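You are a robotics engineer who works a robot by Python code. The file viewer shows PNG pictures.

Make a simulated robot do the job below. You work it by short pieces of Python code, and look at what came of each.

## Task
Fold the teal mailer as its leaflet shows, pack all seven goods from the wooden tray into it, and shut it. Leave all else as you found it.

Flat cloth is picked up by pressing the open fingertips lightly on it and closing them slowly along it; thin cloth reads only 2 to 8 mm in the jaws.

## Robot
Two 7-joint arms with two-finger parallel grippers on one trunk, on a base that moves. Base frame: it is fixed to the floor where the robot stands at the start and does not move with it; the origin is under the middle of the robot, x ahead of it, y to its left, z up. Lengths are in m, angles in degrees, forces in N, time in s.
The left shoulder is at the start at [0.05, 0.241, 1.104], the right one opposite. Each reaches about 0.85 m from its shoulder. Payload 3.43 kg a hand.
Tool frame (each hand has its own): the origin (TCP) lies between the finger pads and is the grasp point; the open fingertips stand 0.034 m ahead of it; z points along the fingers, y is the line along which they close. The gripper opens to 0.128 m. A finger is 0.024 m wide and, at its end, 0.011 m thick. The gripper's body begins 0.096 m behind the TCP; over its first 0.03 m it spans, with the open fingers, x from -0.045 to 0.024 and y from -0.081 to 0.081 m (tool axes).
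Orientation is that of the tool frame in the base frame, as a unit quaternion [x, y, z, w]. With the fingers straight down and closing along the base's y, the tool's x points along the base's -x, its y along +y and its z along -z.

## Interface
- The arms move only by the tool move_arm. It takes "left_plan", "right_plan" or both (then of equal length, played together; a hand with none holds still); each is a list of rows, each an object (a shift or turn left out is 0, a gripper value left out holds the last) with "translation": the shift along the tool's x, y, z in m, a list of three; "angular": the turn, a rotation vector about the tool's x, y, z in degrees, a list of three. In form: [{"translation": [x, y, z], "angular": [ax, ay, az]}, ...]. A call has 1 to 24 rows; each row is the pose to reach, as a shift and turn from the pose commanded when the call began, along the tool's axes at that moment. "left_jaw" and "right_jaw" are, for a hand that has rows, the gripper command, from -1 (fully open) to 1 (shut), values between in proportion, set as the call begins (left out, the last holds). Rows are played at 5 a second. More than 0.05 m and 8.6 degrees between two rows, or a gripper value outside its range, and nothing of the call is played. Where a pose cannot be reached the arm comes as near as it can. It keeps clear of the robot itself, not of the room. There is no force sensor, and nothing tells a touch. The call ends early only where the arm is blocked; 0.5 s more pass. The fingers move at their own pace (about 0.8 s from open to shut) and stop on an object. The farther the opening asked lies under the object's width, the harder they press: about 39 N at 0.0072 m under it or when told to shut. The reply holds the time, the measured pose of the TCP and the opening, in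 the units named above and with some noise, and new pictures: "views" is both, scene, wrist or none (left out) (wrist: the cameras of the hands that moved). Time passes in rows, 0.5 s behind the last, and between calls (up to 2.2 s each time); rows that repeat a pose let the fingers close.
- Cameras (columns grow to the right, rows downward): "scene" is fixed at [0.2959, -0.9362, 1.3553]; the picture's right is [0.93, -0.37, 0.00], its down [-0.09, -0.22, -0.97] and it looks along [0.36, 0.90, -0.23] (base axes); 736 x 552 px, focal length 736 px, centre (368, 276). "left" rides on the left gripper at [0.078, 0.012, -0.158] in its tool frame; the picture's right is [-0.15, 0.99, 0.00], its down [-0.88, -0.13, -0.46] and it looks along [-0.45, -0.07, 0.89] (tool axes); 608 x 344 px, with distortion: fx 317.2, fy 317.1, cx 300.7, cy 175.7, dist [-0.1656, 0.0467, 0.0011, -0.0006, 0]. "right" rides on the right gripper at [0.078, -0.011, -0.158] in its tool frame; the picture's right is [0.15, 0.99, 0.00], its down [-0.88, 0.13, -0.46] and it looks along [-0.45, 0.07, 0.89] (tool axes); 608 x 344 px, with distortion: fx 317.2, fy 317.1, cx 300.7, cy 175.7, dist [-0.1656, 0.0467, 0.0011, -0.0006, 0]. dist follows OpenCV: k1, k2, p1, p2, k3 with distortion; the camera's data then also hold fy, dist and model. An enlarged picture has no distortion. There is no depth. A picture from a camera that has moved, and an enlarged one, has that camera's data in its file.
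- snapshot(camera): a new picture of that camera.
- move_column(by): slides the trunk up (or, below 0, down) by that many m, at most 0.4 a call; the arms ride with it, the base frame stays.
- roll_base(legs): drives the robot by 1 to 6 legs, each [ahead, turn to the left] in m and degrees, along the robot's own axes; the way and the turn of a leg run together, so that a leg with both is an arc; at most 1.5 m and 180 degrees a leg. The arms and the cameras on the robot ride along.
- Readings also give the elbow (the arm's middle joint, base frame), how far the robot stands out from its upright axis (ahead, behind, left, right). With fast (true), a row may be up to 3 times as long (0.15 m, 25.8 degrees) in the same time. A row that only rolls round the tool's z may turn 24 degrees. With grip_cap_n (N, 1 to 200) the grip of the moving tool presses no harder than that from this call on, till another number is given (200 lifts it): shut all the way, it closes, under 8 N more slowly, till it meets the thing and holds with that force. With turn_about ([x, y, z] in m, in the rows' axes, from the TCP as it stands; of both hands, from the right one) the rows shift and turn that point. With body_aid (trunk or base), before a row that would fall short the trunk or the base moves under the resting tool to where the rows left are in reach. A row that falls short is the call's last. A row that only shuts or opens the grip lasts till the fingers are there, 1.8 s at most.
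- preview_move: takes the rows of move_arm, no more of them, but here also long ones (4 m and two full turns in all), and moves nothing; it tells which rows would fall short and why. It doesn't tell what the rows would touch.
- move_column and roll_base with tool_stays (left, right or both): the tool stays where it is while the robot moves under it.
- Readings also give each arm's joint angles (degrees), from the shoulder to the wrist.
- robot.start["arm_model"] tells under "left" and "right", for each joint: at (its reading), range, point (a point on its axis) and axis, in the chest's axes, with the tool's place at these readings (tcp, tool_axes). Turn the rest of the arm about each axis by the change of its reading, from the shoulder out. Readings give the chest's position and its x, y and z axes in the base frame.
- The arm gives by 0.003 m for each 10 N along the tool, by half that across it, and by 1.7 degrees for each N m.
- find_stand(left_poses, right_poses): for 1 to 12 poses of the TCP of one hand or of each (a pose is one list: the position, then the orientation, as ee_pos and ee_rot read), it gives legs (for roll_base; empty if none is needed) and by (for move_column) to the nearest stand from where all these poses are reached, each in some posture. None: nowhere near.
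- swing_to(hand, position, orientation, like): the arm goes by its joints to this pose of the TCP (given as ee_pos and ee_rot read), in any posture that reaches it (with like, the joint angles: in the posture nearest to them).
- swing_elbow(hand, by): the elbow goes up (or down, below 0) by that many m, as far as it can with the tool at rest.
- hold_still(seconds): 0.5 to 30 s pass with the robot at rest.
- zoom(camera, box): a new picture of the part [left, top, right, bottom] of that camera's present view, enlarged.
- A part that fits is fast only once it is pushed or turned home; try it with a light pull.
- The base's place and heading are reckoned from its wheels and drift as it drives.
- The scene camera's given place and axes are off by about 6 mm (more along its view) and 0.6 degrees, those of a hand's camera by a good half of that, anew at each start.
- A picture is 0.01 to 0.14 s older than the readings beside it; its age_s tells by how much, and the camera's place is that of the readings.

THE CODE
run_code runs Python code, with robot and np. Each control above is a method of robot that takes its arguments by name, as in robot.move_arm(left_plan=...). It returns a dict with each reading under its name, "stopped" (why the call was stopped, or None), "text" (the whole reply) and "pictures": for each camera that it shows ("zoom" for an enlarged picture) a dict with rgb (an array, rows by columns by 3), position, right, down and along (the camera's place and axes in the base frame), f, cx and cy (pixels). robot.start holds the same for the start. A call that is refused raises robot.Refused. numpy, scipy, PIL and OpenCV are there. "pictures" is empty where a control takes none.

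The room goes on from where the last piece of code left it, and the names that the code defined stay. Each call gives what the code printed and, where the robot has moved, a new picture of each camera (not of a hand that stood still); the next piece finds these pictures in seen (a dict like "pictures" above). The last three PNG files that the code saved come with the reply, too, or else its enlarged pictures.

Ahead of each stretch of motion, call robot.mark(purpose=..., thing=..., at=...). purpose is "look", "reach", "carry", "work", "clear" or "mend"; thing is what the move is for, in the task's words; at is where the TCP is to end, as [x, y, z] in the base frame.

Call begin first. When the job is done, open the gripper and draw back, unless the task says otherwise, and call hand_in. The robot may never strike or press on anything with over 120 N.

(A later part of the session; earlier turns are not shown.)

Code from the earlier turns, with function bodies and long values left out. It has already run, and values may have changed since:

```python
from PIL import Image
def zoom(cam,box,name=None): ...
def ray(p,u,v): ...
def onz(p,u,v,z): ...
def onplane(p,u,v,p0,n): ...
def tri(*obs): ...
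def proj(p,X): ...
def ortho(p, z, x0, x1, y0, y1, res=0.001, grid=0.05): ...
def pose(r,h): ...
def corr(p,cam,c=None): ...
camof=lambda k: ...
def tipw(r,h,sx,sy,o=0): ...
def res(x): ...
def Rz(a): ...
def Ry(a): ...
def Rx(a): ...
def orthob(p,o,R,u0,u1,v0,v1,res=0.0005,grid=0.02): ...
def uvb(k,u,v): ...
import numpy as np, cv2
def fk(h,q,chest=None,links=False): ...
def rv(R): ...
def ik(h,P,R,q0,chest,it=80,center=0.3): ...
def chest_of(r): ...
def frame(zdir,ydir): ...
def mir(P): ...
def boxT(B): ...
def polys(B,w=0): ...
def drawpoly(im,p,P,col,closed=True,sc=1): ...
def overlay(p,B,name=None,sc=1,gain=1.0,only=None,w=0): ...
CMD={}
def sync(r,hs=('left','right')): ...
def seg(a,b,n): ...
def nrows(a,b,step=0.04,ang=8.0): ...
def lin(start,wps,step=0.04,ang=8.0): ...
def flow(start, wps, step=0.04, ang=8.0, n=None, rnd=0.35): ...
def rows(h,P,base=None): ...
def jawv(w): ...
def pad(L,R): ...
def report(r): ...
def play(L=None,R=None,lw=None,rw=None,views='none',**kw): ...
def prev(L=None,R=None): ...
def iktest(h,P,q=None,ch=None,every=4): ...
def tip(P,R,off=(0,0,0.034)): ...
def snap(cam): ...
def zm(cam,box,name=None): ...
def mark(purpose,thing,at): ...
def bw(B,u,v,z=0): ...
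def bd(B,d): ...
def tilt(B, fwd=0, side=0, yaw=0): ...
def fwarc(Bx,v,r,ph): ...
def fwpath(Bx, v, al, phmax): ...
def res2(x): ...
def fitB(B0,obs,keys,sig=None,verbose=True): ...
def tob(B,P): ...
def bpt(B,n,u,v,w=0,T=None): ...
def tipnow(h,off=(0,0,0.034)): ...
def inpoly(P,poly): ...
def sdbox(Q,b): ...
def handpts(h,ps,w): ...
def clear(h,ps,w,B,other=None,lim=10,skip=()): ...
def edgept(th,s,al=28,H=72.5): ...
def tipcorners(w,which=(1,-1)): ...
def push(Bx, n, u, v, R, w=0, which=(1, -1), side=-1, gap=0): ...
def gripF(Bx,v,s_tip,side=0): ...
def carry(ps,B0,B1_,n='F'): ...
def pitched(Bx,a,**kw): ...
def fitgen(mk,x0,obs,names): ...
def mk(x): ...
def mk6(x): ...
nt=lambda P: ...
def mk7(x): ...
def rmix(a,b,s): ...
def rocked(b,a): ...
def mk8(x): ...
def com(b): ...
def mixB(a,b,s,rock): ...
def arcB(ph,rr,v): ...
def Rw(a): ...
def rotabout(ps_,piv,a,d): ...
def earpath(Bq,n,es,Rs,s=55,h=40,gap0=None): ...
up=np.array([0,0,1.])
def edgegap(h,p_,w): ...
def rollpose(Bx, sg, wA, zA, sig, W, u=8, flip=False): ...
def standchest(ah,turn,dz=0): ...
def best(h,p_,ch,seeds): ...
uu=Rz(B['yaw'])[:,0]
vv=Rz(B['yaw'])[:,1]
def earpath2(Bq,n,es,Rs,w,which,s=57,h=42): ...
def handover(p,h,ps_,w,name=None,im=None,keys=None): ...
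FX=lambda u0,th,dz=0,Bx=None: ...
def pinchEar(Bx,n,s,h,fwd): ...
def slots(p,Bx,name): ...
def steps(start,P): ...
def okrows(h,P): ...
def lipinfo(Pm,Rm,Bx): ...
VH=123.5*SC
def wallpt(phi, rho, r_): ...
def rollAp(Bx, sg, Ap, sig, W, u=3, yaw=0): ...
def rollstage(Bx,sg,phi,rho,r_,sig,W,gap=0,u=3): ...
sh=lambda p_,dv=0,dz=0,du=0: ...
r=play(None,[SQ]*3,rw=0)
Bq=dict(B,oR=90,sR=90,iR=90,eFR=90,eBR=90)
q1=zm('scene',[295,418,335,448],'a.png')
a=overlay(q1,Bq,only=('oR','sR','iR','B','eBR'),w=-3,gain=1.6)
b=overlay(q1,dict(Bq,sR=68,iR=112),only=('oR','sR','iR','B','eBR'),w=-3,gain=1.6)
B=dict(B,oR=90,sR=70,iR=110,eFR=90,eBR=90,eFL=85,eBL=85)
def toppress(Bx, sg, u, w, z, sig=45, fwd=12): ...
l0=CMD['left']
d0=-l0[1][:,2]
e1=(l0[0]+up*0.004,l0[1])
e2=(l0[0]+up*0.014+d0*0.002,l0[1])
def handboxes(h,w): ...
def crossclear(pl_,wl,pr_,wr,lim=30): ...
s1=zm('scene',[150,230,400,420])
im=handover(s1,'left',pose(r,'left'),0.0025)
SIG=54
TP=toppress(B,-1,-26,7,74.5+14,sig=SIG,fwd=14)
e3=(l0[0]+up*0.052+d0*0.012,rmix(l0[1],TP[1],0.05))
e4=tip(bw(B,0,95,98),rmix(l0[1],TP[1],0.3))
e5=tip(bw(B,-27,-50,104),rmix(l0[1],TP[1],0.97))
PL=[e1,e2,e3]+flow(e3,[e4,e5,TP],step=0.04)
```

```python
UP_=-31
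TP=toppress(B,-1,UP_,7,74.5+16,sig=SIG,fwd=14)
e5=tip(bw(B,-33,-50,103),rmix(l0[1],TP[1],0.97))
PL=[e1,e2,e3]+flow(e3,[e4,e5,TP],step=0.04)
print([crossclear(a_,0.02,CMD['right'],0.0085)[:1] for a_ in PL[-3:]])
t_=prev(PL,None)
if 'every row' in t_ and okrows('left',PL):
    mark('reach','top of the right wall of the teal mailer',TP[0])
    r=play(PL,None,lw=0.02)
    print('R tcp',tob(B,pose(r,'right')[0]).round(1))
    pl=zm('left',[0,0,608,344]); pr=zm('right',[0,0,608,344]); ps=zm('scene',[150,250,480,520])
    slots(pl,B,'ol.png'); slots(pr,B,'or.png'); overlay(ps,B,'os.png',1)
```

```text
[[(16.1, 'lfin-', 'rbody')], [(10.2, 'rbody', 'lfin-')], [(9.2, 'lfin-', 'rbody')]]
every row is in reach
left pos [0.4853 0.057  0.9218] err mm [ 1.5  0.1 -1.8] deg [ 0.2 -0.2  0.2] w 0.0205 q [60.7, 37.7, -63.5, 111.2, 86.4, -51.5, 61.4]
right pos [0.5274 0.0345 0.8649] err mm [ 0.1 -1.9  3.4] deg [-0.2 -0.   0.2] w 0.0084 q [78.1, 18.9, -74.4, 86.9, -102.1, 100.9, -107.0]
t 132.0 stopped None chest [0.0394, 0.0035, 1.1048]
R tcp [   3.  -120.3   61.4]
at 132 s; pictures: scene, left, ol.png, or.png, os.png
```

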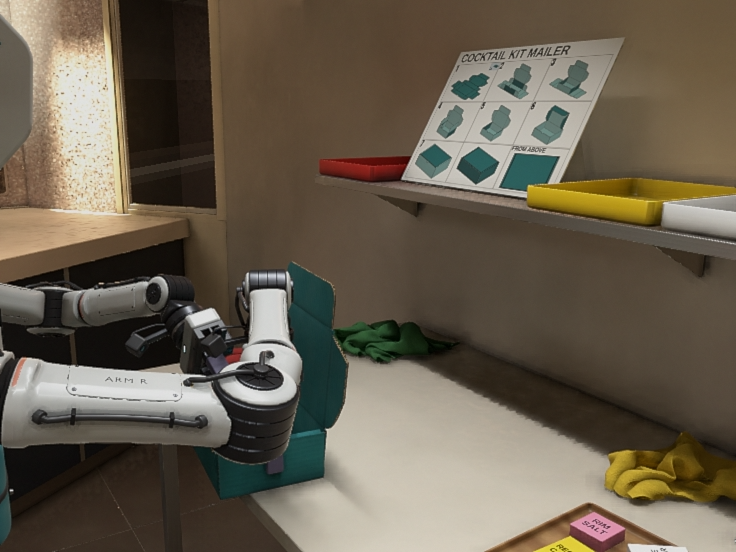

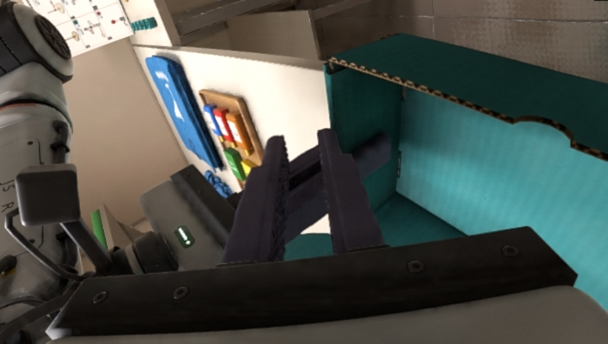

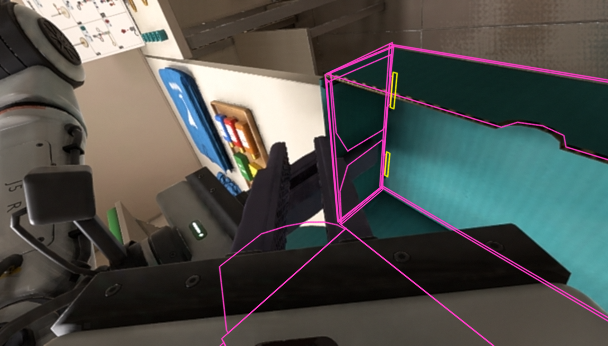

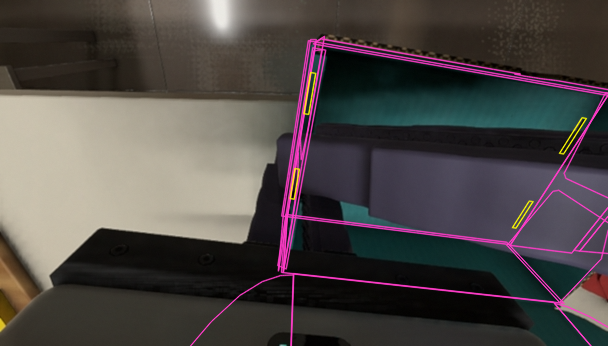

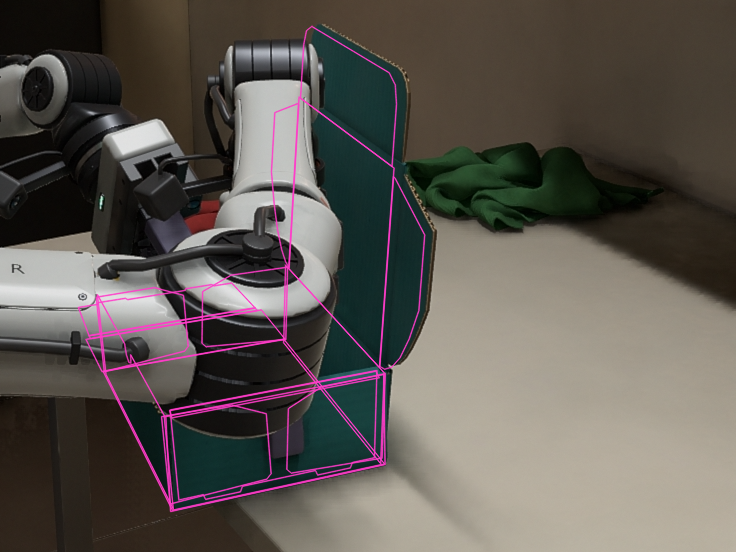

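```python
q1=zm('left',[360,130,440,200],'a.png'); q2=zm('left',[300,50,380,110],'b.png')
overlay(q2,B,'c.png',only=('sR','iR','oR'),w=-3,gain=1.5)
Image.fromarray(np.clip(q1['rgb']*1.8,0,255).astype(np.uint8)).save('a.png')
```

```text
at 132 s; pictures: b.png, c.png, a.png
```

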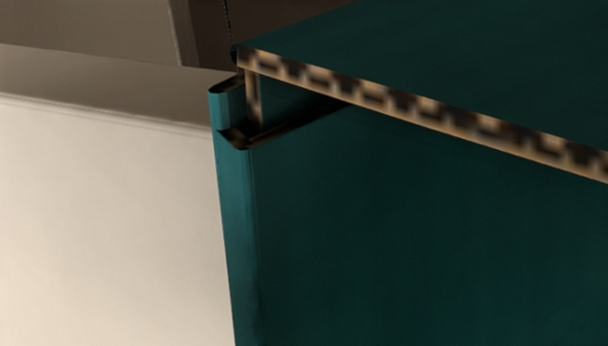

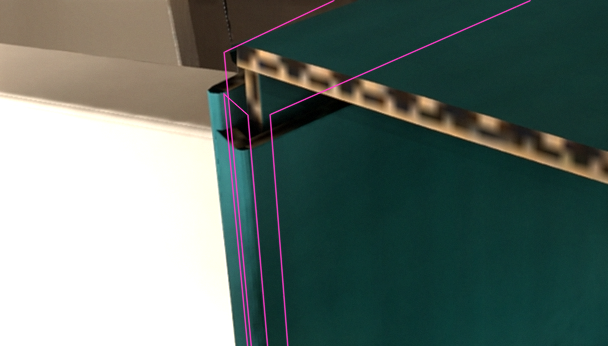

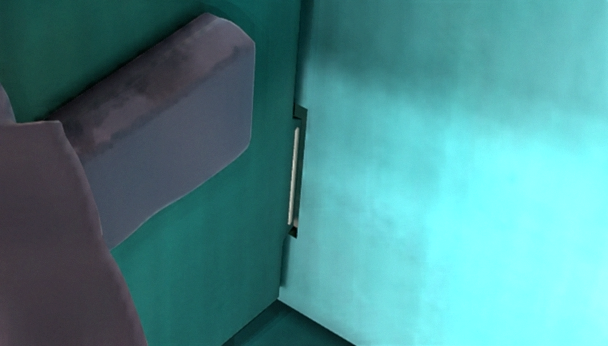

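```python
PL=[toppress(B,-1,UP_,5.5,z,sig=SIG,fwd=14) for z in (81,74,69,66,66)]
PR=[sh(CMD['right'],-1.0,0.5)]*5
mark('work','right wall of the teal mailer: press its top down till the tabs click',PL[-1][0])
r=play(PL,PR,lw=0,rw=0,grip_cap_n=22)
print(r['text'])
Pm,Rm=pose(r,'left');C=tipcorners(0)@Rm.T+Pm;print(np.array([tob(B,c) for c in C]).round(1))
q1=zm('left',[360,110,460,200],'a.png'); q2=zm('scene',[295,418,335,448],'b.png');q3=zm('left',[280,30,440,170],'c.png')
Image.fromarray(np.clip(q1['rgb']*1.8,0,255).astype(np.uint8)).save('a.png')
```

```text
left pos [0.4837 0.0588 0.9033] err mm [-0.2  3.4  4.2] deg [-0.4 -0.   0.1] w 0.0 q [58.1, 37.9, -64.2, 110.3, 85.9, -49.6, 59.0]
right pos [0.5267 0.0342 0.8649] err mm [-0.6 -1.2  2.9] deg [-0.1 -0.   0.2] w 0.0087 q [78.0, 19.2, -74.4, 87.1, -102.1, 100.8, -107.3]
t 133.1 stopped None chest [0.0385, 0.0036, 1.105]
time_s: 133.1
left_ee_pos: [0.4837, 0.0588, 0.9033]
left_ee_rot: [-0.082, 0.881, -0.45, 0.122]
left_grip_width: 0.0
left_joint angles: [58.1, 37.9, -64.2, 110.3, 85.9, -49.6, 59.0]
left_elbow: [0.2263, 0.465, 0.9779]
right_ee_pos: [0.5267, 0.0342, 0.8649]
right_ee_rot: [-0.031, 1.0, -0.001, 0.0]
right_grip_width: 0.0087
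right_joint angles: [78.0, 19.2, -74.4, 87.1, -102.1, 100.8, -107.3]
right_elbow: [0.441, -0.2504, 1.0479]
left joints allow a turn about the tool's z of: [230.0, -110.0]
right joints allow a turn about the tool's z of: [280.0, -60.0]
trunk travel left (down, up): [-0.275, 0.126]
robot x, y, heading: [0.0395, 0.0017, 11.2]
stands out: [0.531, 0.28, 0.486, 0.391]
chest position: [0.0385, 0.0036, 1.105]
chest axes: [[0.9811, 0.1936, 0.0011], [-0.1936, 0.9811, -0.0005], [-0.0012, 0.0002, 1.0]]
[[ -42.6 -122.6   78.9]
 [ -19.3 -117.9   82.3]
 [ -42.6 -116.5   70.4]
 [ -19.3 -111.8   73.7]
 [ -42.6 -122.6   78.9]
 [ -19.3 -117.9   82.3]
 [ -42.6 -128.7   87.4]
 [ -19.3 -124.    90.8]]
at 133 s; pictures: scene, left, b.png, c.png, a.png
```

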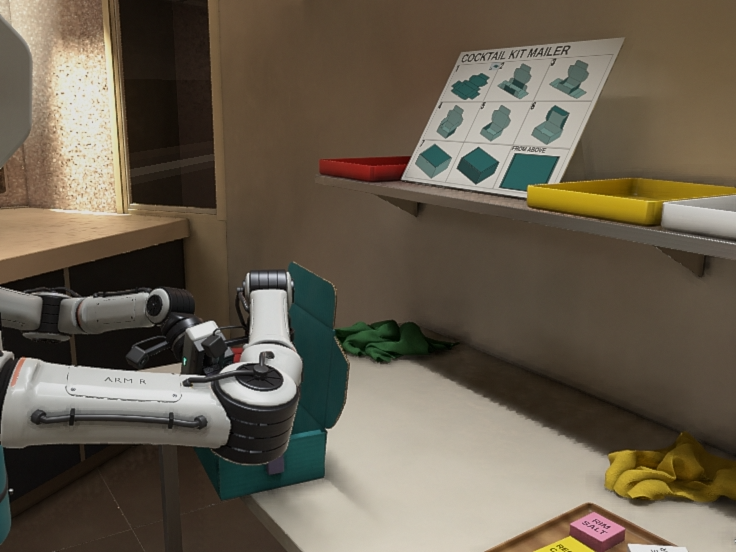

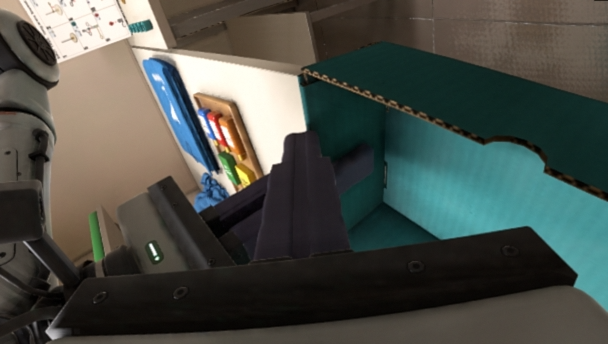

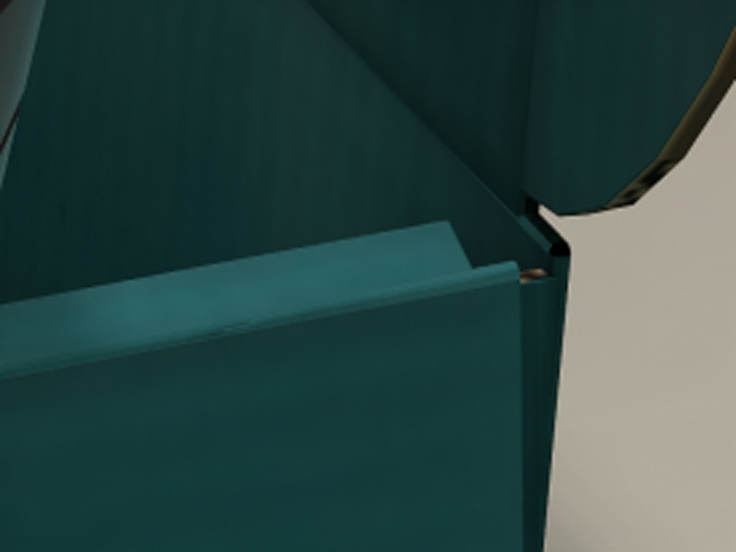

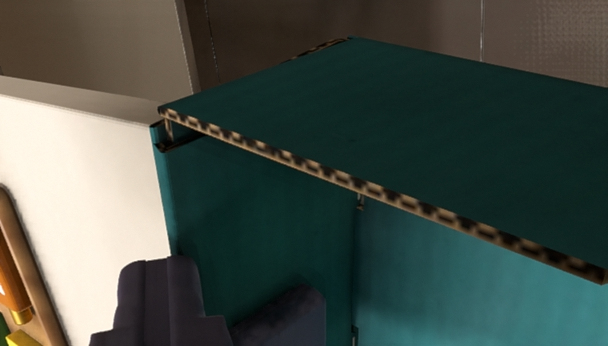

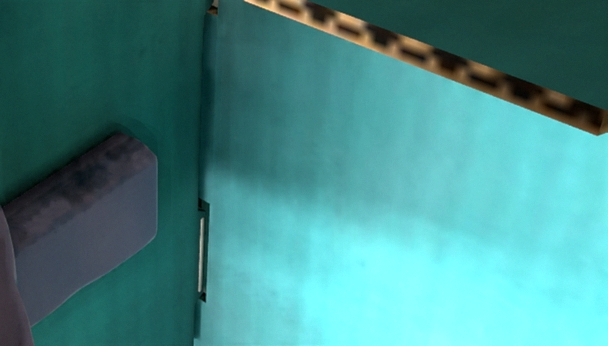

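```python
def br(p,name,g=2.0,gam=0.8):
    Image.fromarray(np.clip(255*(p['rgb']/255.*g)**gam,0,255).astype(np.uint8)).save(name)
q1=zm('left',[355,155,410,200]);br(q1,'a.png',1.5)
q2=zm('left',[355,85,410,125]);br(q2,'b.png',1.5)
s=snap('left') if False else None
q3=zm('scene',[215,470,300,505]);br(q3,'c.png',2)
```

```text
at 133 s; pictures: a.png, b.png, c.png
```

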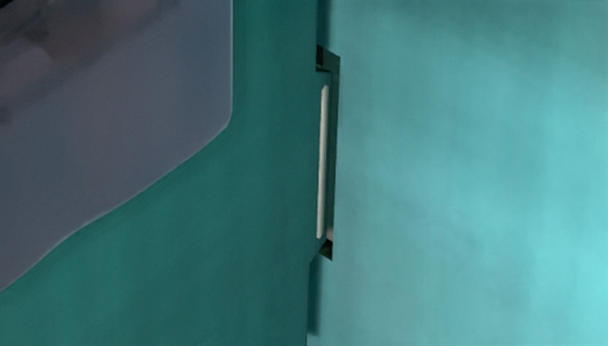

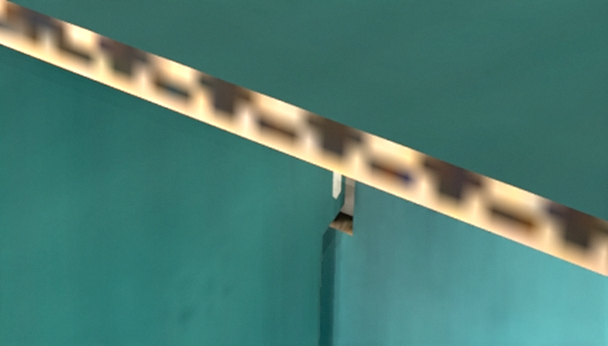

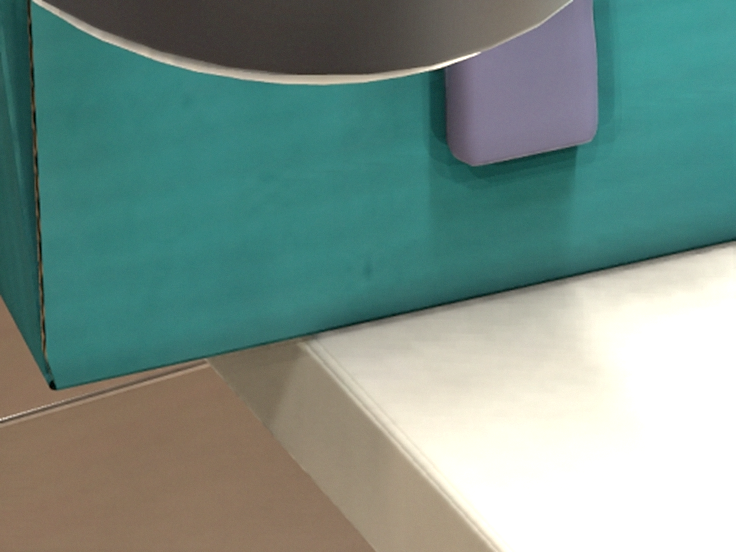

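```python
def crestpress(Bx,sg,u,v,z,sig=56,psi=22,comp=0):
    R=Rz(-sg*psi)@tilt(Bx,side=sg*sig);C=tipcorners(0)@R.T;lo=C[np.argsort(C[:,2])[:2]].mean(0)
    dh=R[:,2]*[1,1,0];dh/=np.linalg.norm(dh)
    return (bw(Bx,u,v,z)+dh*comp/1e3-lo,R)
vc=tob(B,pose(r,'right')[0])[1]+2.8; print(vc)
a0=crestpress(B,-1,-29,vc,78)
mid=(0.5*(CMD['left'][0]+a0[0])+up*0.005,rmix(CMD['left'][1],a0[1],0.5))
PL=[mid,a0,crestpress(B,-1,-29,vc,72,comp=0.5),crestpress(B,-1,-29,vc,66,comp=2),crestpress(B,-1,-29,vc,62,comp=3.2),crestpress(B,-1,-29,vc,62,comp=3.2)]
print(steps(CMD['left'],PL),[crossclear(a_,0,CMD['right'],0.0087)[:1] for a_ in PL],a0[1][:,2]@uu)
t_=prev(PL,None)
if 'every row' in t_ and okrows('left',PL):
    mark('work','right wall of the teal mailer: press its top down till the tabs click',PL[-1][0])
    r=play(PL,None)
    print(r['text'])
    Pm,Rm=pose(r,'left');C=tipcorners(0)@Rm.T+Pm;print(np.array([tob(B,c) for c in C])[2:4].round(1))
    pp=zm('left',[0,0,608,344]);px=proj(pp,bw(B,42,-116,0))[0];print(px)
    q1=zm('left',[int(px[0])-22,int(px[1])-22,int(px[0])+38,int(px[1])+26]);br(q1,'a.png',1.5); q2=zm('scene',[295,418,335,448],'b.png')
```

```text
-117.7201127324369
[(10, 6.7), (1, 6.7), (6, 0.0), (6, 0.0), (4, 0.0), (0, 0.0)] [[(6.3, 'rfin-', 'ltip-')], [(3.4, 'rfin-', 'ltip-')], [(3.2, 'rfin-', 'ltip-')], [(2.6, 'rfin-', 'ltip-')], [(2.2, 'rfin-', 'ltip-')], [(2.2, 'rfin-', 'ltip-')]] 0.31024767556358734
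every row is in reach
left pos [0.487  0.0554 0.9022] err mm [-0.1  3.   9. ] deg [-0.9 -0.6 -0. ] w 0.0 q [56.1, 38.2, -64.0, 113.3, 77.7, -46.7, 77.3]
right pos [0.5269 0.0337 0.8649] err mm [-0.4 -1.7  2.9] deg [0.  0.  0.3] w 0.0087 q [78.0, 19.2, -74.4, 86.9, -102.1, 100.8, -107.5]
t 134.4 stopped None chest [0.0378, 0.0037, 1.1059]
time_s: 134.4
left_ee_pos: [0.487, 0.0554, 0.9022]
left_ee_rot: [-0.192, 0.857, -0.466, 0.106]
left_grip_width: 0.0
left_joint angles: [56.1, 38.2, -64.0, 113.3, 77.7, -46.7, 77.3]
left_elbow: [0.2176, 0.4659, 0.9705]
right_ee_pos: [0.5269, 0.0337, 0.8649]
right_ee_rot: [-0.032, 0.999, 0.0, 0.0]
right_grip_width: 0.0087
right_joint angles: [78.0, 19.2, -74.4, 86.9, -102.1, 100.8, -107.5]
right_elbow: [0.441, -0.2504, 1.0479]
left joints allow a turn about the tool's z of: [250.0, -120.0]
trunk travel left (down, up): [-0.275, 0.126]
robot x, y, heading: [0.0394, 0.0018, 11.2]
stands out: [0.532, 0.28, 0.487, 0.391]
chest position: [0.0378, 0.0037, 1.1059]
chest axes: [[0.9811, 0.1937, 0.0018], [-0.1937, 0.9811, -0.0006], [-0.0019, 0.0002, 1.0]]
[[ -38.6 -122.7   71.4]
 [ -16.3 -113.7   71.5]]
[367.1234 178.7257]
at 134 s; pictures: scene, left, a.png, b.png
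```

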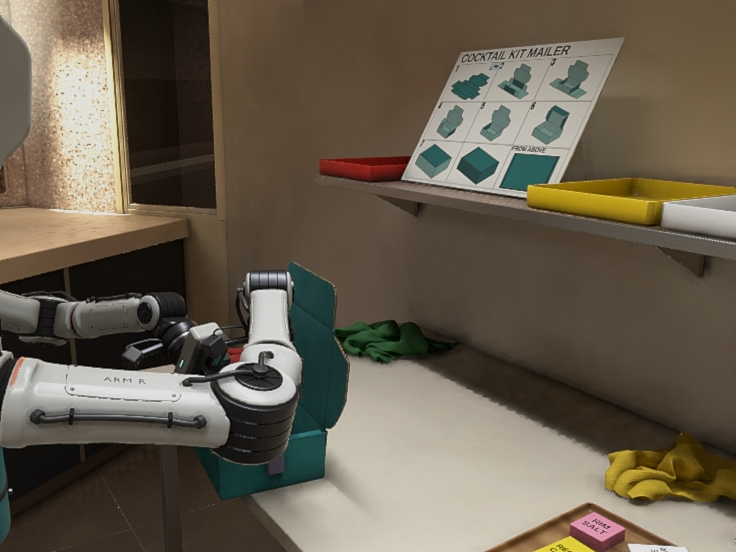

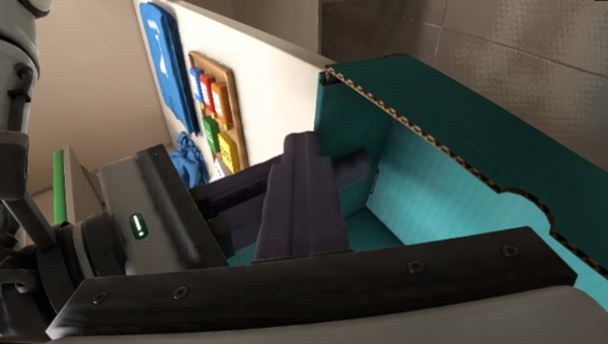

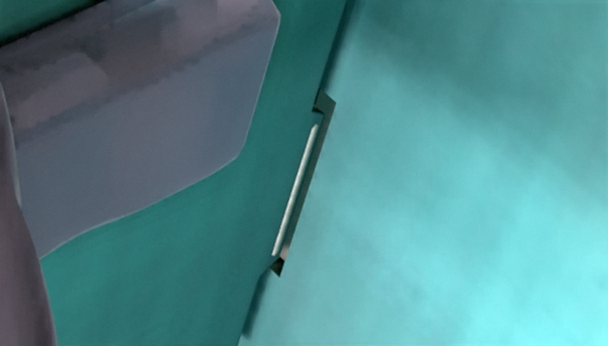

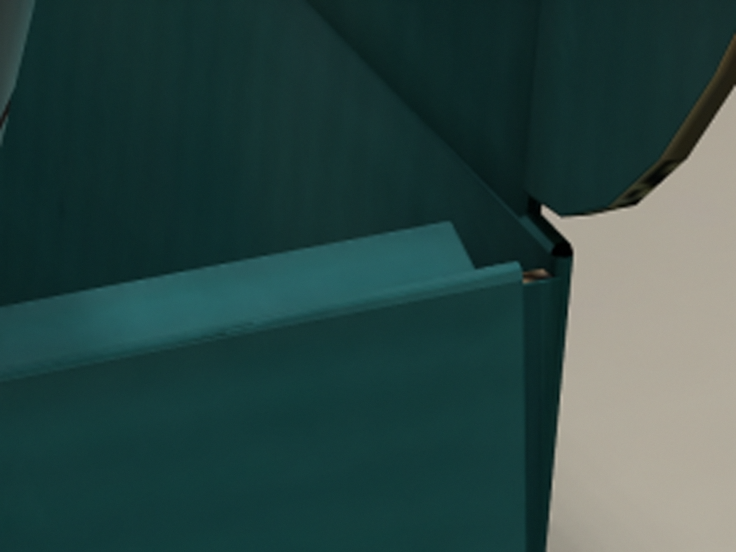

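```python
mark('work','right wall of the teal mailer: ease the grip so the tabs can drop',CMD['right'][0])
r=play(None,[CMD['right']]*2,rw=0,grip_cap_n=9)
print(r['text'])
Pm,Rm=pose(r,'left');C=tipcorners(0)@Rm.T+Pm;print(np.array([tob(B,c) for c in C])[2:4].round(1))
q1=zm('left',[int(px[0])-22,int(px[1])-22,int(px[0])+38,int(px[1])+26]);br(q1,'a.png',1.5); q2=zm('scene',[295,418,335,448],'b.png');q3=zm('left',[300,50,380,110]);br(q3,'c.png',1.5)
```

```text
left pos [0.4871 0.0552 0.9019] err mm [-0.   2.8  8.7] deg [-0.9 -0.8 -0.1] w 0.0 q [56.1, 38.2, -64.0, 113.3, 77.8, -46.7, 77.3]
right pos [0.5286 0.0335 0.8637] err mm [ 1.3 -1.9  1.7] deg [0.1 0.  0.3] w 0.0091 q [77.9, 19.3, -74.4, 87.1, -102.1, 100.7, -107.5]
t 135.1 stopped None chest [0.038, 0.0037, 1.1057]
time_s: 135.1
left_ee_pos: [0.4871, 0.0552, 0.9019]
left_ee_rot: [-0.191, 0.857, -0.466, 0.107]
left_grip_width: 0.0
left_joint angles: [56.1, 38.2, -64.0, 113.3, 77.8, -46.7, 77.3]
left_elbow: [0.2208, 0.466, 0.9682]
right_ee_pos: [0.5286, 0.0335, 0.8637]
right_ee_rot: [-0.032, 0.999, 0.001, 0.0]
right_grip_width: 0.0091
right_joint angles: [77.9, 19.3, -74.4, 87.1, -102.1, 100.7, -107.5]
right_elbow: [0.441, -0.2504, 1.0479]
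right joints allow a turn about the tool's z of: [280.0, -60.0]
trunk travel left (down, up): [-0.275, 0.126]
robot x, y, heading: [0.0395, 0.0017, 11.2]
stands out: [0.531, 0.28, 0.488, 0.392]
chest position: [0.038, 0.0037, 1.1057]
chest axes: [[0.9811, 0.1936, 0.0017], [-0.1936, 0.9811, -0.0005], [-0.0018, 0.0002, 1.0]]
[[ -38.5 -122.9   71.1]
 [ -16.2 -113.9   71.2]]
at 136 s; pictures: scene, a.png, b.png, c.png
```

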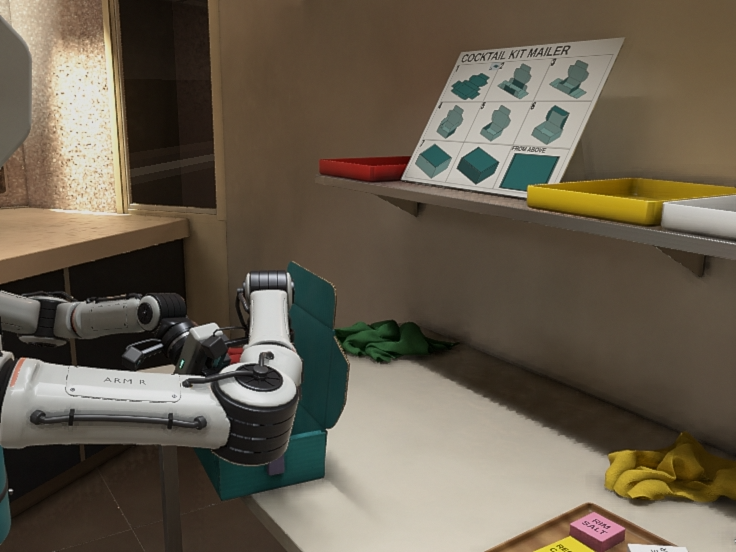

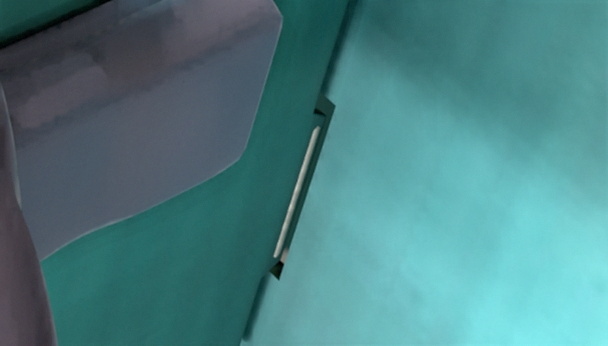

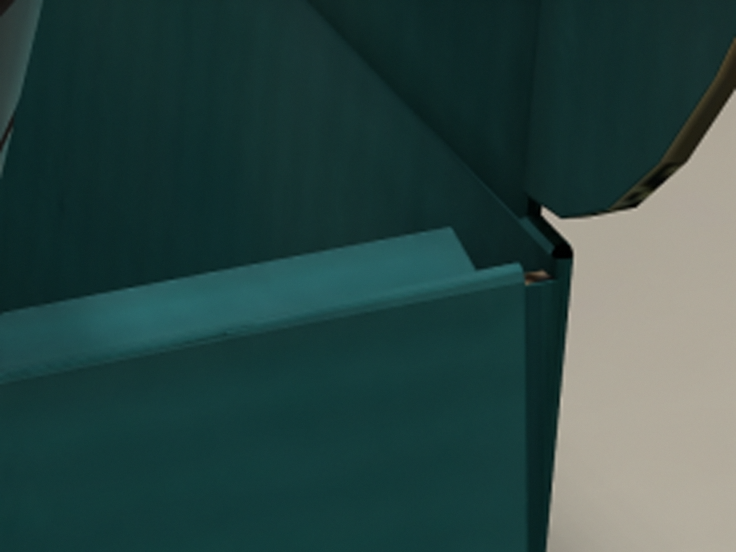

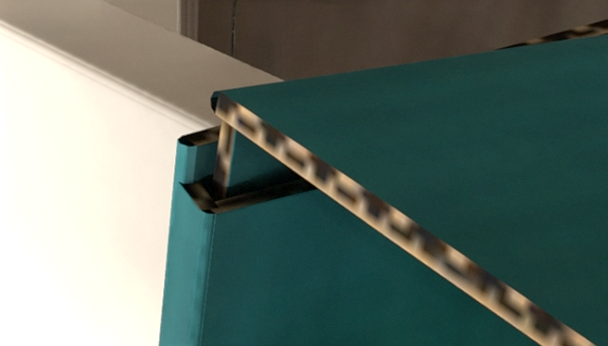

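```python
vc2=vc+2.3
PL=[crestpress(B,-1,-29,vc2,72.5,comp=0),crestpress(B,-1,-29,vc2,66,comp=1.6),crestpress(B,-1,-29,vc2,61,comp=3.0),crestpress(B,-1,-29,vc2,61,comp=3.0)]
mark('work','right wall of the teal mailer: press its top down till the tabs click',PL[-1][0])
r=play(PL,None,grip_cap_n=200)
print(r['text'])
Pm,Rm=pose(r,'left');C=tipcorners(0)@Rm.T+Pm;print(np.array([tob(B,c) for c in C])[2:4].round(1))
q1=zm('left',[int(px[0])-26,int(px[1])-22,int(px[0])+34,int(px[1])+26]);br(q1,'a.png',1.5); q2=zm('scene',[295,418,335,448],'b.png');q3=zm('left',[295,50,375,110]);br(q3,'c.png',1.5)
```

```text
left pos [0.4871 0.0558 0.902 ] err mm [0.2 0.9 9.8] deg [-1.2 -0.5 -0.2] w 0.0 q [55.9, 38.2, -63.7, 113.1, 78.5, -46.7, 76.6]
right pos [0.5288 0.0336 0.8637] err mm [ 1.5 -1.8  1.7] deg [-0.1 -0.   0.3] w 0.0091 q [77.9, 19.2, -74.5, 86.9, -102.2, 100.7, -107.4]
t 136.6 stopped None chest [0.038, 0.0036, 1.1058]
time_s: 136.6
left_ee_pos: [0.4871, 0.0558, 0.902]
left_ee_rot: [-0.191, 0.857, -0.468, 0.104]
left_grip_width: 0.0
left_joint angles: [55.9, 38.2, -63.7, 113.1, 78.5, -46.7, 76.6]
left_elbow: [0.2199, 0.4664, 0.9701]
right_ee_pos: [0.5288, 0.0336, 0.8637]
right_ee_rot: [-0.032, 0.999, -0.001, 0.0]
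right_grip_width: 0.0091
right_joint angles: [77.9, 19.2, -74.5, 86.9, -102.2, 100.7, -107.4]
right_elbow: [0.4402, -0.2473, 1.0477]
left joints allow a turn about the tool's z of: [250.0, -120.0]
trunk travel left (down, up): [-0.275, 0.126]
robot x, y, heading: [0.0394, 0.0017, 11.2]
stands out: [0.531, 0.28, 0.488, 0.391]
chest position: [0.038, 0.0036, 1.1058]
chest axes: [[0.9811, 0.1937, 0.0016], [-0.1937, 0.9811, -0.0004], [-0.0016, 0.0001, 1.0]]
[[ -38.6 -122.4   71.3]
 [ -16.3 -113.5   71.3]]
at 137 s; pictures: scene, a.png, b.png, c.png
```

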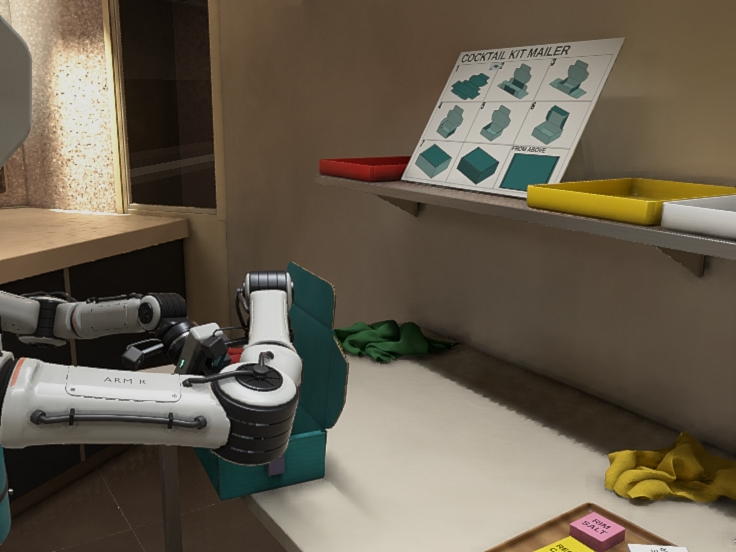

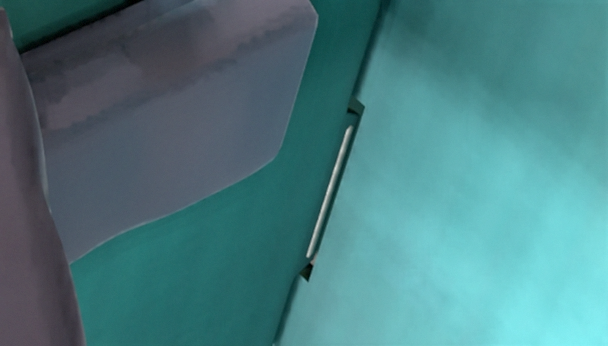

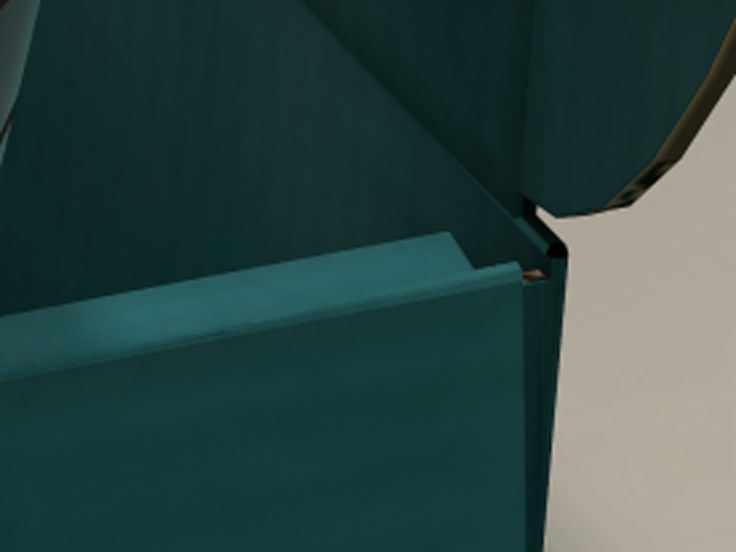

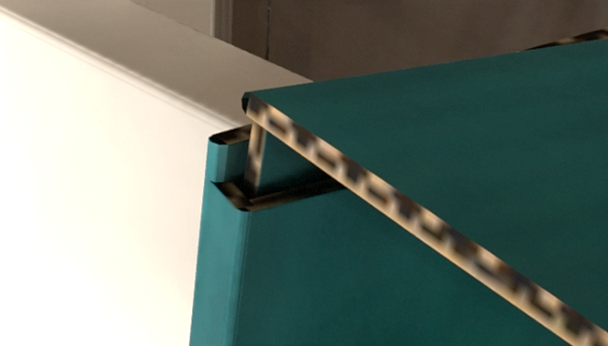

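```python
vc2=-115.0
PL=[crestpress(B,-1,-29,vc2,74,comp=0),crestpress(B,-1,-29,vc2,76,comp=0),crestpress(B,-1,-29,vc2,72,comp=0),crestpress(B,-1,-29,vc2,66,comp=1.6),crestpress(B,-1,-29,vc2,60.5,comp=3.2),crestpress(B,-1,-29,vc2,60.5,comp=3.2)]
mark('work','right wall of the teal mailer: press its top down till the tabs click',PL[-1][0])
r=play(PL,None)
print(r['text'].split('\n')[-3:], len(r['text'].split('\n')))
Pm,Rm=pose(r,'left');C=tipcorners(0)@Rm.T+Pm;print(np.array([tob(B,c) for c in C])[2:4].round(1))
q1=zm('left',[int(px[0])-28,int(px[1])-22,int(px[0])+32,int(px[1])+26]);br(q1,'a.png',1.5); q2=zm('scene',[295,418,335,448],'b.png');q3=zm('left',[290,50,370,110]);br(q3,'c.png',1.5)
```

```text
left pos [0.4863 0.0575 0.9022] err mm [-0.7  2.3 10.5] deg [-1.  -0.6 -0.2] w 0.0 q [57.0, 38.8, -64.8, 113.4, 78.9, -46.2, 77.0]
right pos [0.5287 0.0332 0.8635] err mm [ 1.4 -2.2  1.5] deg [ 0.1 -0.1  0.4] w 0.0091 q [77.9, 19.4, -74.3, 87.2, -102.1, 100.6, -107.4]
t 138.6 stopped None chest [0.0379, 0.0039, 1.1044]
['stands out: [0.531, 0.28, 0.49, 0.392]', 'chest position: [0.0379, 0.0039, 1.1044]', 'chest axes: [[0.9811, 0.1936, 0.0017], [-0.1936, 0.9811, -0.0006], [-0.0018, 0.0003, 1.0]]'] 17
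[[ -39.3 -120.6   71.4]
 [ -17.  -111.7   71.5]]
at 139 s; pictures: scene, a.png, b.png, c.png
```

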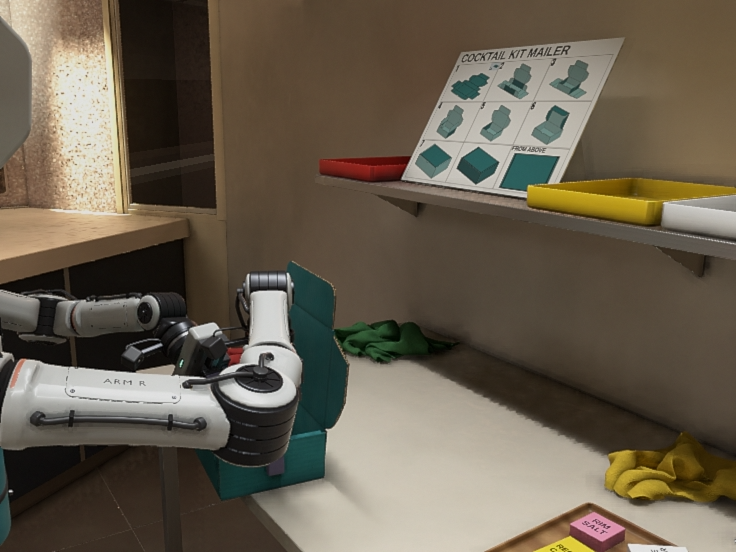

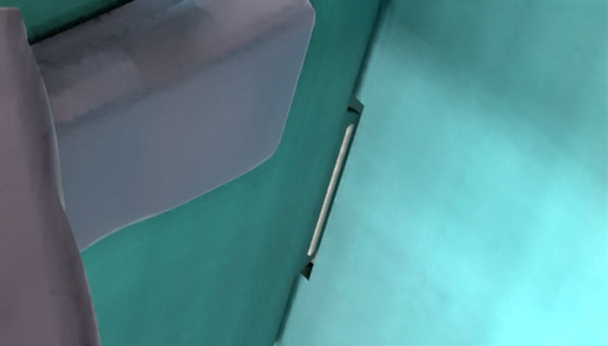

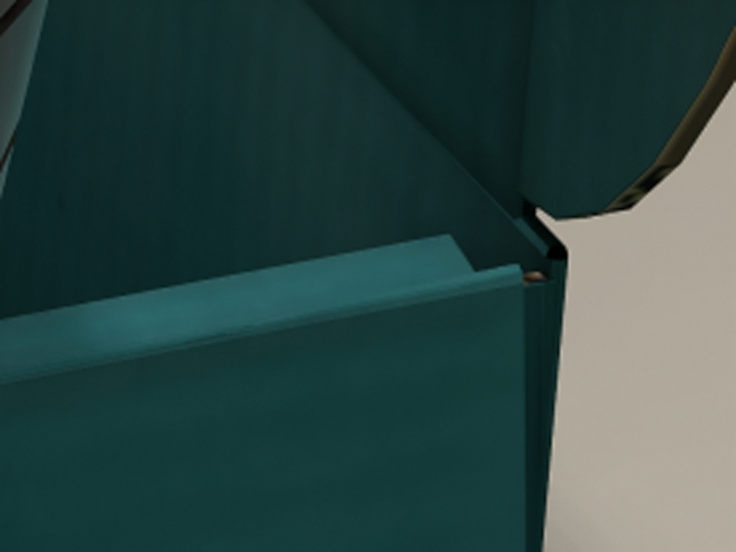

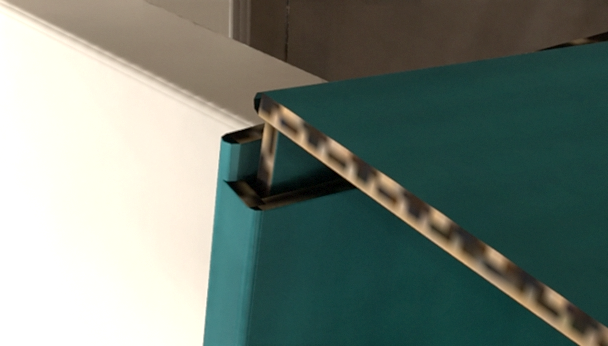

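```python
PL=[crestpress(B,-1,-29,vc2,72,comp=0),crestpress(B,-1,-31,vc2+6,86,comp=0)]
mark('clear','right wall of the teal mailer: try whether the tabs hold',PL[-1][0])
r=play(PL,None)
q2=zm('scene',[295,418,335,448],'a.png')
Rm_=pose(r,'right');hold=(Rm_[0]+vv*0.0005-up*0.001,CMD['right'][1])
r=play(None,[hold]*2,rw=0.022,grip_cap_n=200)
q2=zm('scene',[295,418,335,448],'b.png')
pp=zm('left',[0,0,608,344]);px=proj(pp,bw(B,42,-116,0))[0]
q1=zm('left',[int(px[0])-28,int(px[1])-24,int(px[0])+32,int(px[1])+24]);br(q1,'c.png',1.5)
```

```text
left pos [0.4841 0.0629 0.9164] err mm [ 0.9 -1.  -0.8] deg [-0.1  0.1 -0.3] w 0.0 q [58.8, 39.6, -63.6, 114.7, 80.2, -48.9, 78.6]
right pos [0.5286 0.0339 0.8635] err mm [ 1.3 -1.5  1.5] deg [0.  0.  0.3] w 0.0091 q [78.1, 19.1, -74.4, 87.2, -102.0, 100.9, -107.2]
t 139.5 stopped None chest [0.0404, 0.0034, 1.1041]
left pos [0.484  0.0631 0.9162] err mm [ 0.8 -0.8 -1. ] deg [-0.1  0.1 -0.3] w 0.0 q [58.8, 39.7, -63.6, 114.7, 80.2, -48.8, 78.6]
right pos [0.5281 0.0347 0.8635] err mm [-0.5  0.3  1. ] deg [ 0.  -0.1  0.3] w 0.0222 q [78.1, 19.3, -74.5, 87.3, -102.1, 100.8, -107.2]
t 141.1 stopped None chest [0.0405, 0.0036, 1.1042]
at 141 s; pictures: scene, right, left, a.png, b.png, c.png
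```

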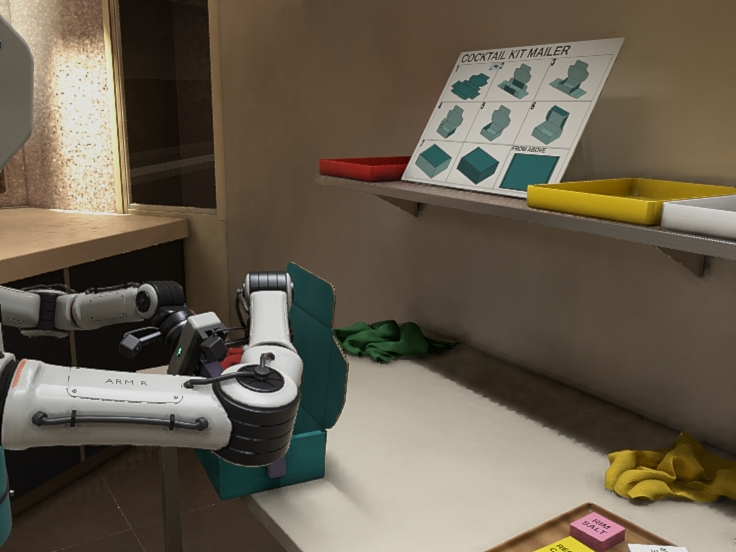

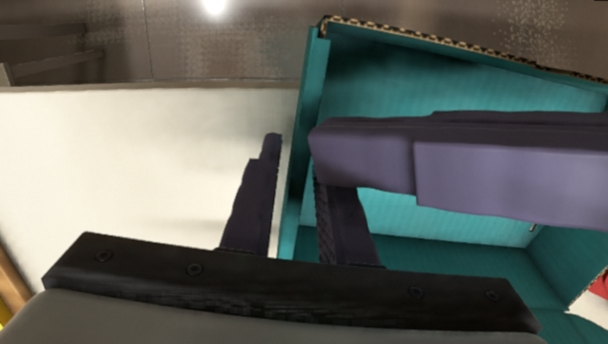

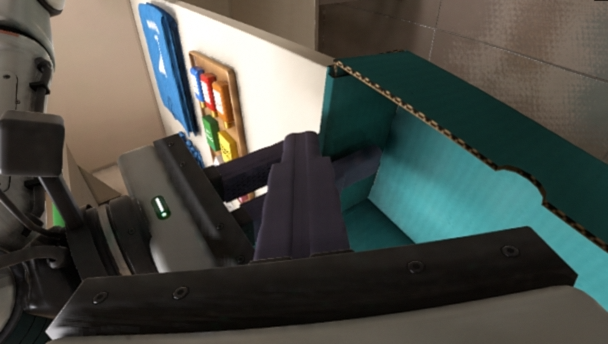

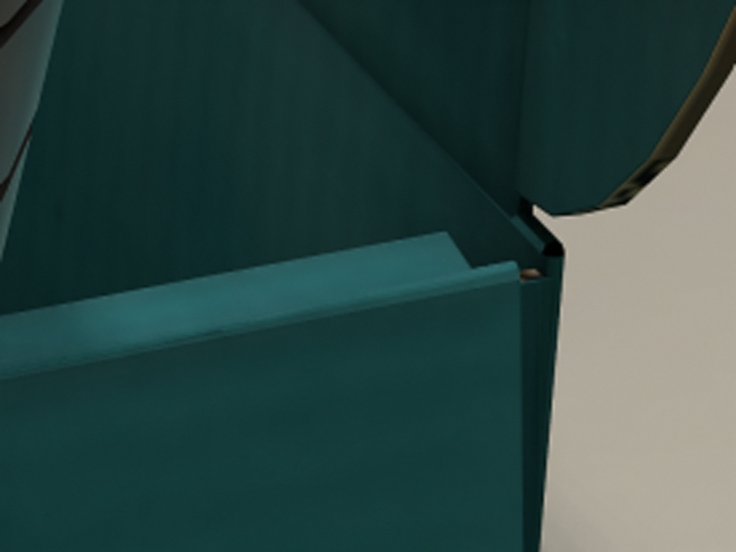

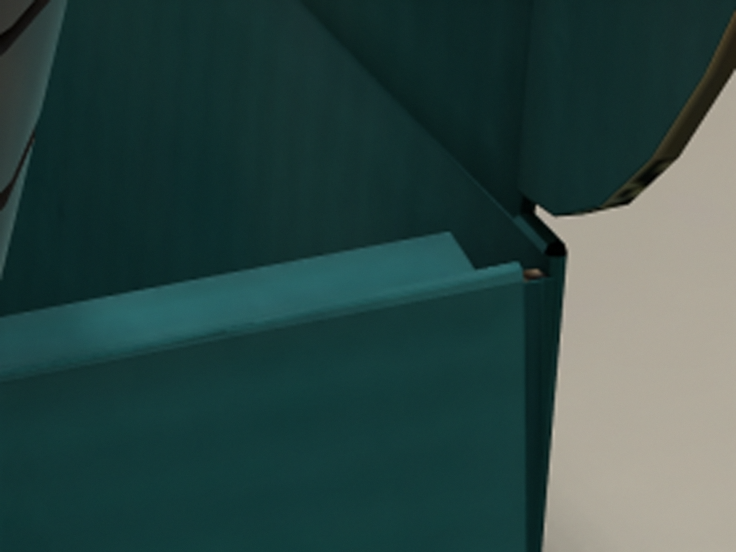

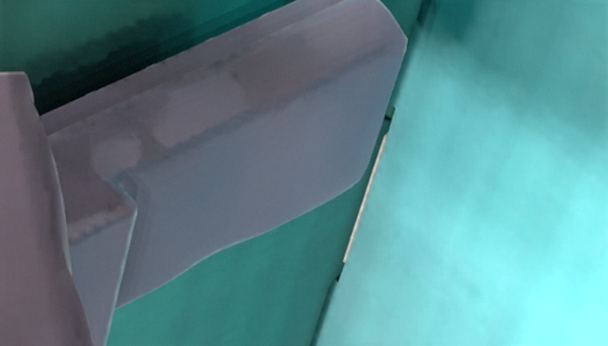

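```python
print([k for k in r.keys()])
PL=[crestpress(B,-1,-29,vc2,76,comp=0),crestpress(B,-1,-29,vc2,72,comp=0),crestpress(B,-1,-29,vc2,65,comp=1.9),crestpress(B,-1,-29,vc2,59,comp=3.8),crestpress(B,-1,-29,vc2,55.5,comp=4.9),crestpress(B,-1,-29,vc2,55.5,comp=4.9)]
mark('work','right wall of the teal mailer: press its top home',PL[-1][0])
r=play(PL,[hold]*6,lw=0,rw=0,grip_cap_n=9)
print(r['text'])
Pm,Rm=pose(r,'left');C=tipcorners(0)@Rm.T+Pm;print(np.array([tob(B,c) for c in C])[2:4].round(1))
pp=zm('left',[0,0,608,344]);px=proj(pp,bw(B,42,-116,0))[0]
q1=zm('left',[int(px[0])-22,int(px[1])-22,int(px[0])+38,int(px[1])+26]);br(q1,'a.png',1.5); q2=zm('scene',[295,418,335,448],'b.png');q3=zm('left',[290,50,370,110]);br(q3,'c.png',1.5)
```

```text
['stopped', 'text', 'time_s', 'left_ee_pos', 'left_ee_rot', 'left_grip_width', 'left_joint angles', 'left_elbow', 'right_ee_pos', 'right_ee_rot', 'right_grip_width', 'right_joint angles', 'right_elbow', "right joints allow a turn about the tool's z of", 'trunk travel left (down, up)', 'robot x, y, heading', 'stands out', 'chest position', 'chest axes', 'pictures']
left pos [0.4878 0.0559 0.8999] err mm [ 0.1  2.3 13.2] deg [-1.5 -0.8 -0.3] w 0.0 q [56.2, 38.4, -64.4, 112.7, 79.0, -45.7, 76.0]
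right pos [0.5294 0.0321 0.8636] err mm [ 0.8 -2.3  1.1] deg [ 0.1 -0.1  0.1] w 0.0093 q [77.9, 19.8, -74.3, 87.4, -102.0, 100.6, -107.3]
t 142.6 stopped None chest [0.0381, 0.0027, 1.1042]
time_s: 142.6
left_ee_pos: [0.4878, 0.0559, 0.8999]
left_ee_rot: [-0.19, 0.855, -0.471, 0.105]
left_grip_width: 0.0
left_joint angles: [56.2, 38.4, -64.4, 112.7, 79.0, -45.7, 76.0]
left_elbow: [0.2221, 0.468, 0.9687]
right_ee_pos: [0.5294, 0.0321, 0.8636]
right_ee_rot: [-0.03, 1.0, 0.001, 0.001]
right_grip_width: 0.0093
right_joint angles: [77.9, 19.8, -74.3, 87.4, -102.0, 100.6, -107.3]
right_elbow: [0.4365, -0.2521, 1.0512]
left joints allow a turn about the tool's z of: [250.0, -100.0]
right joints allow a turn about the tool's z of: [280.0, -60.0]
trunk travel left (down, up): [-0.275, 0.126]
robot x, y, heading: [0.0394, 0.0017, 11.2]
stands out: [0.531, 0.28, 0.488, 0.394]
chest position: [0.0381, 0.0027, 1.1042]
chest axes: [[0.9811, 0.1936, 0.0021], [-0.1936, 0.9811, -0.0006], [-0.0022, 0.0002, 1.0]]
[[ -37.8 -122.5   69.4]
 [ -15.5 -113.6   69.4]]
at 143 s; pictures: scene, right, left, a.png, b.png, c.png
```

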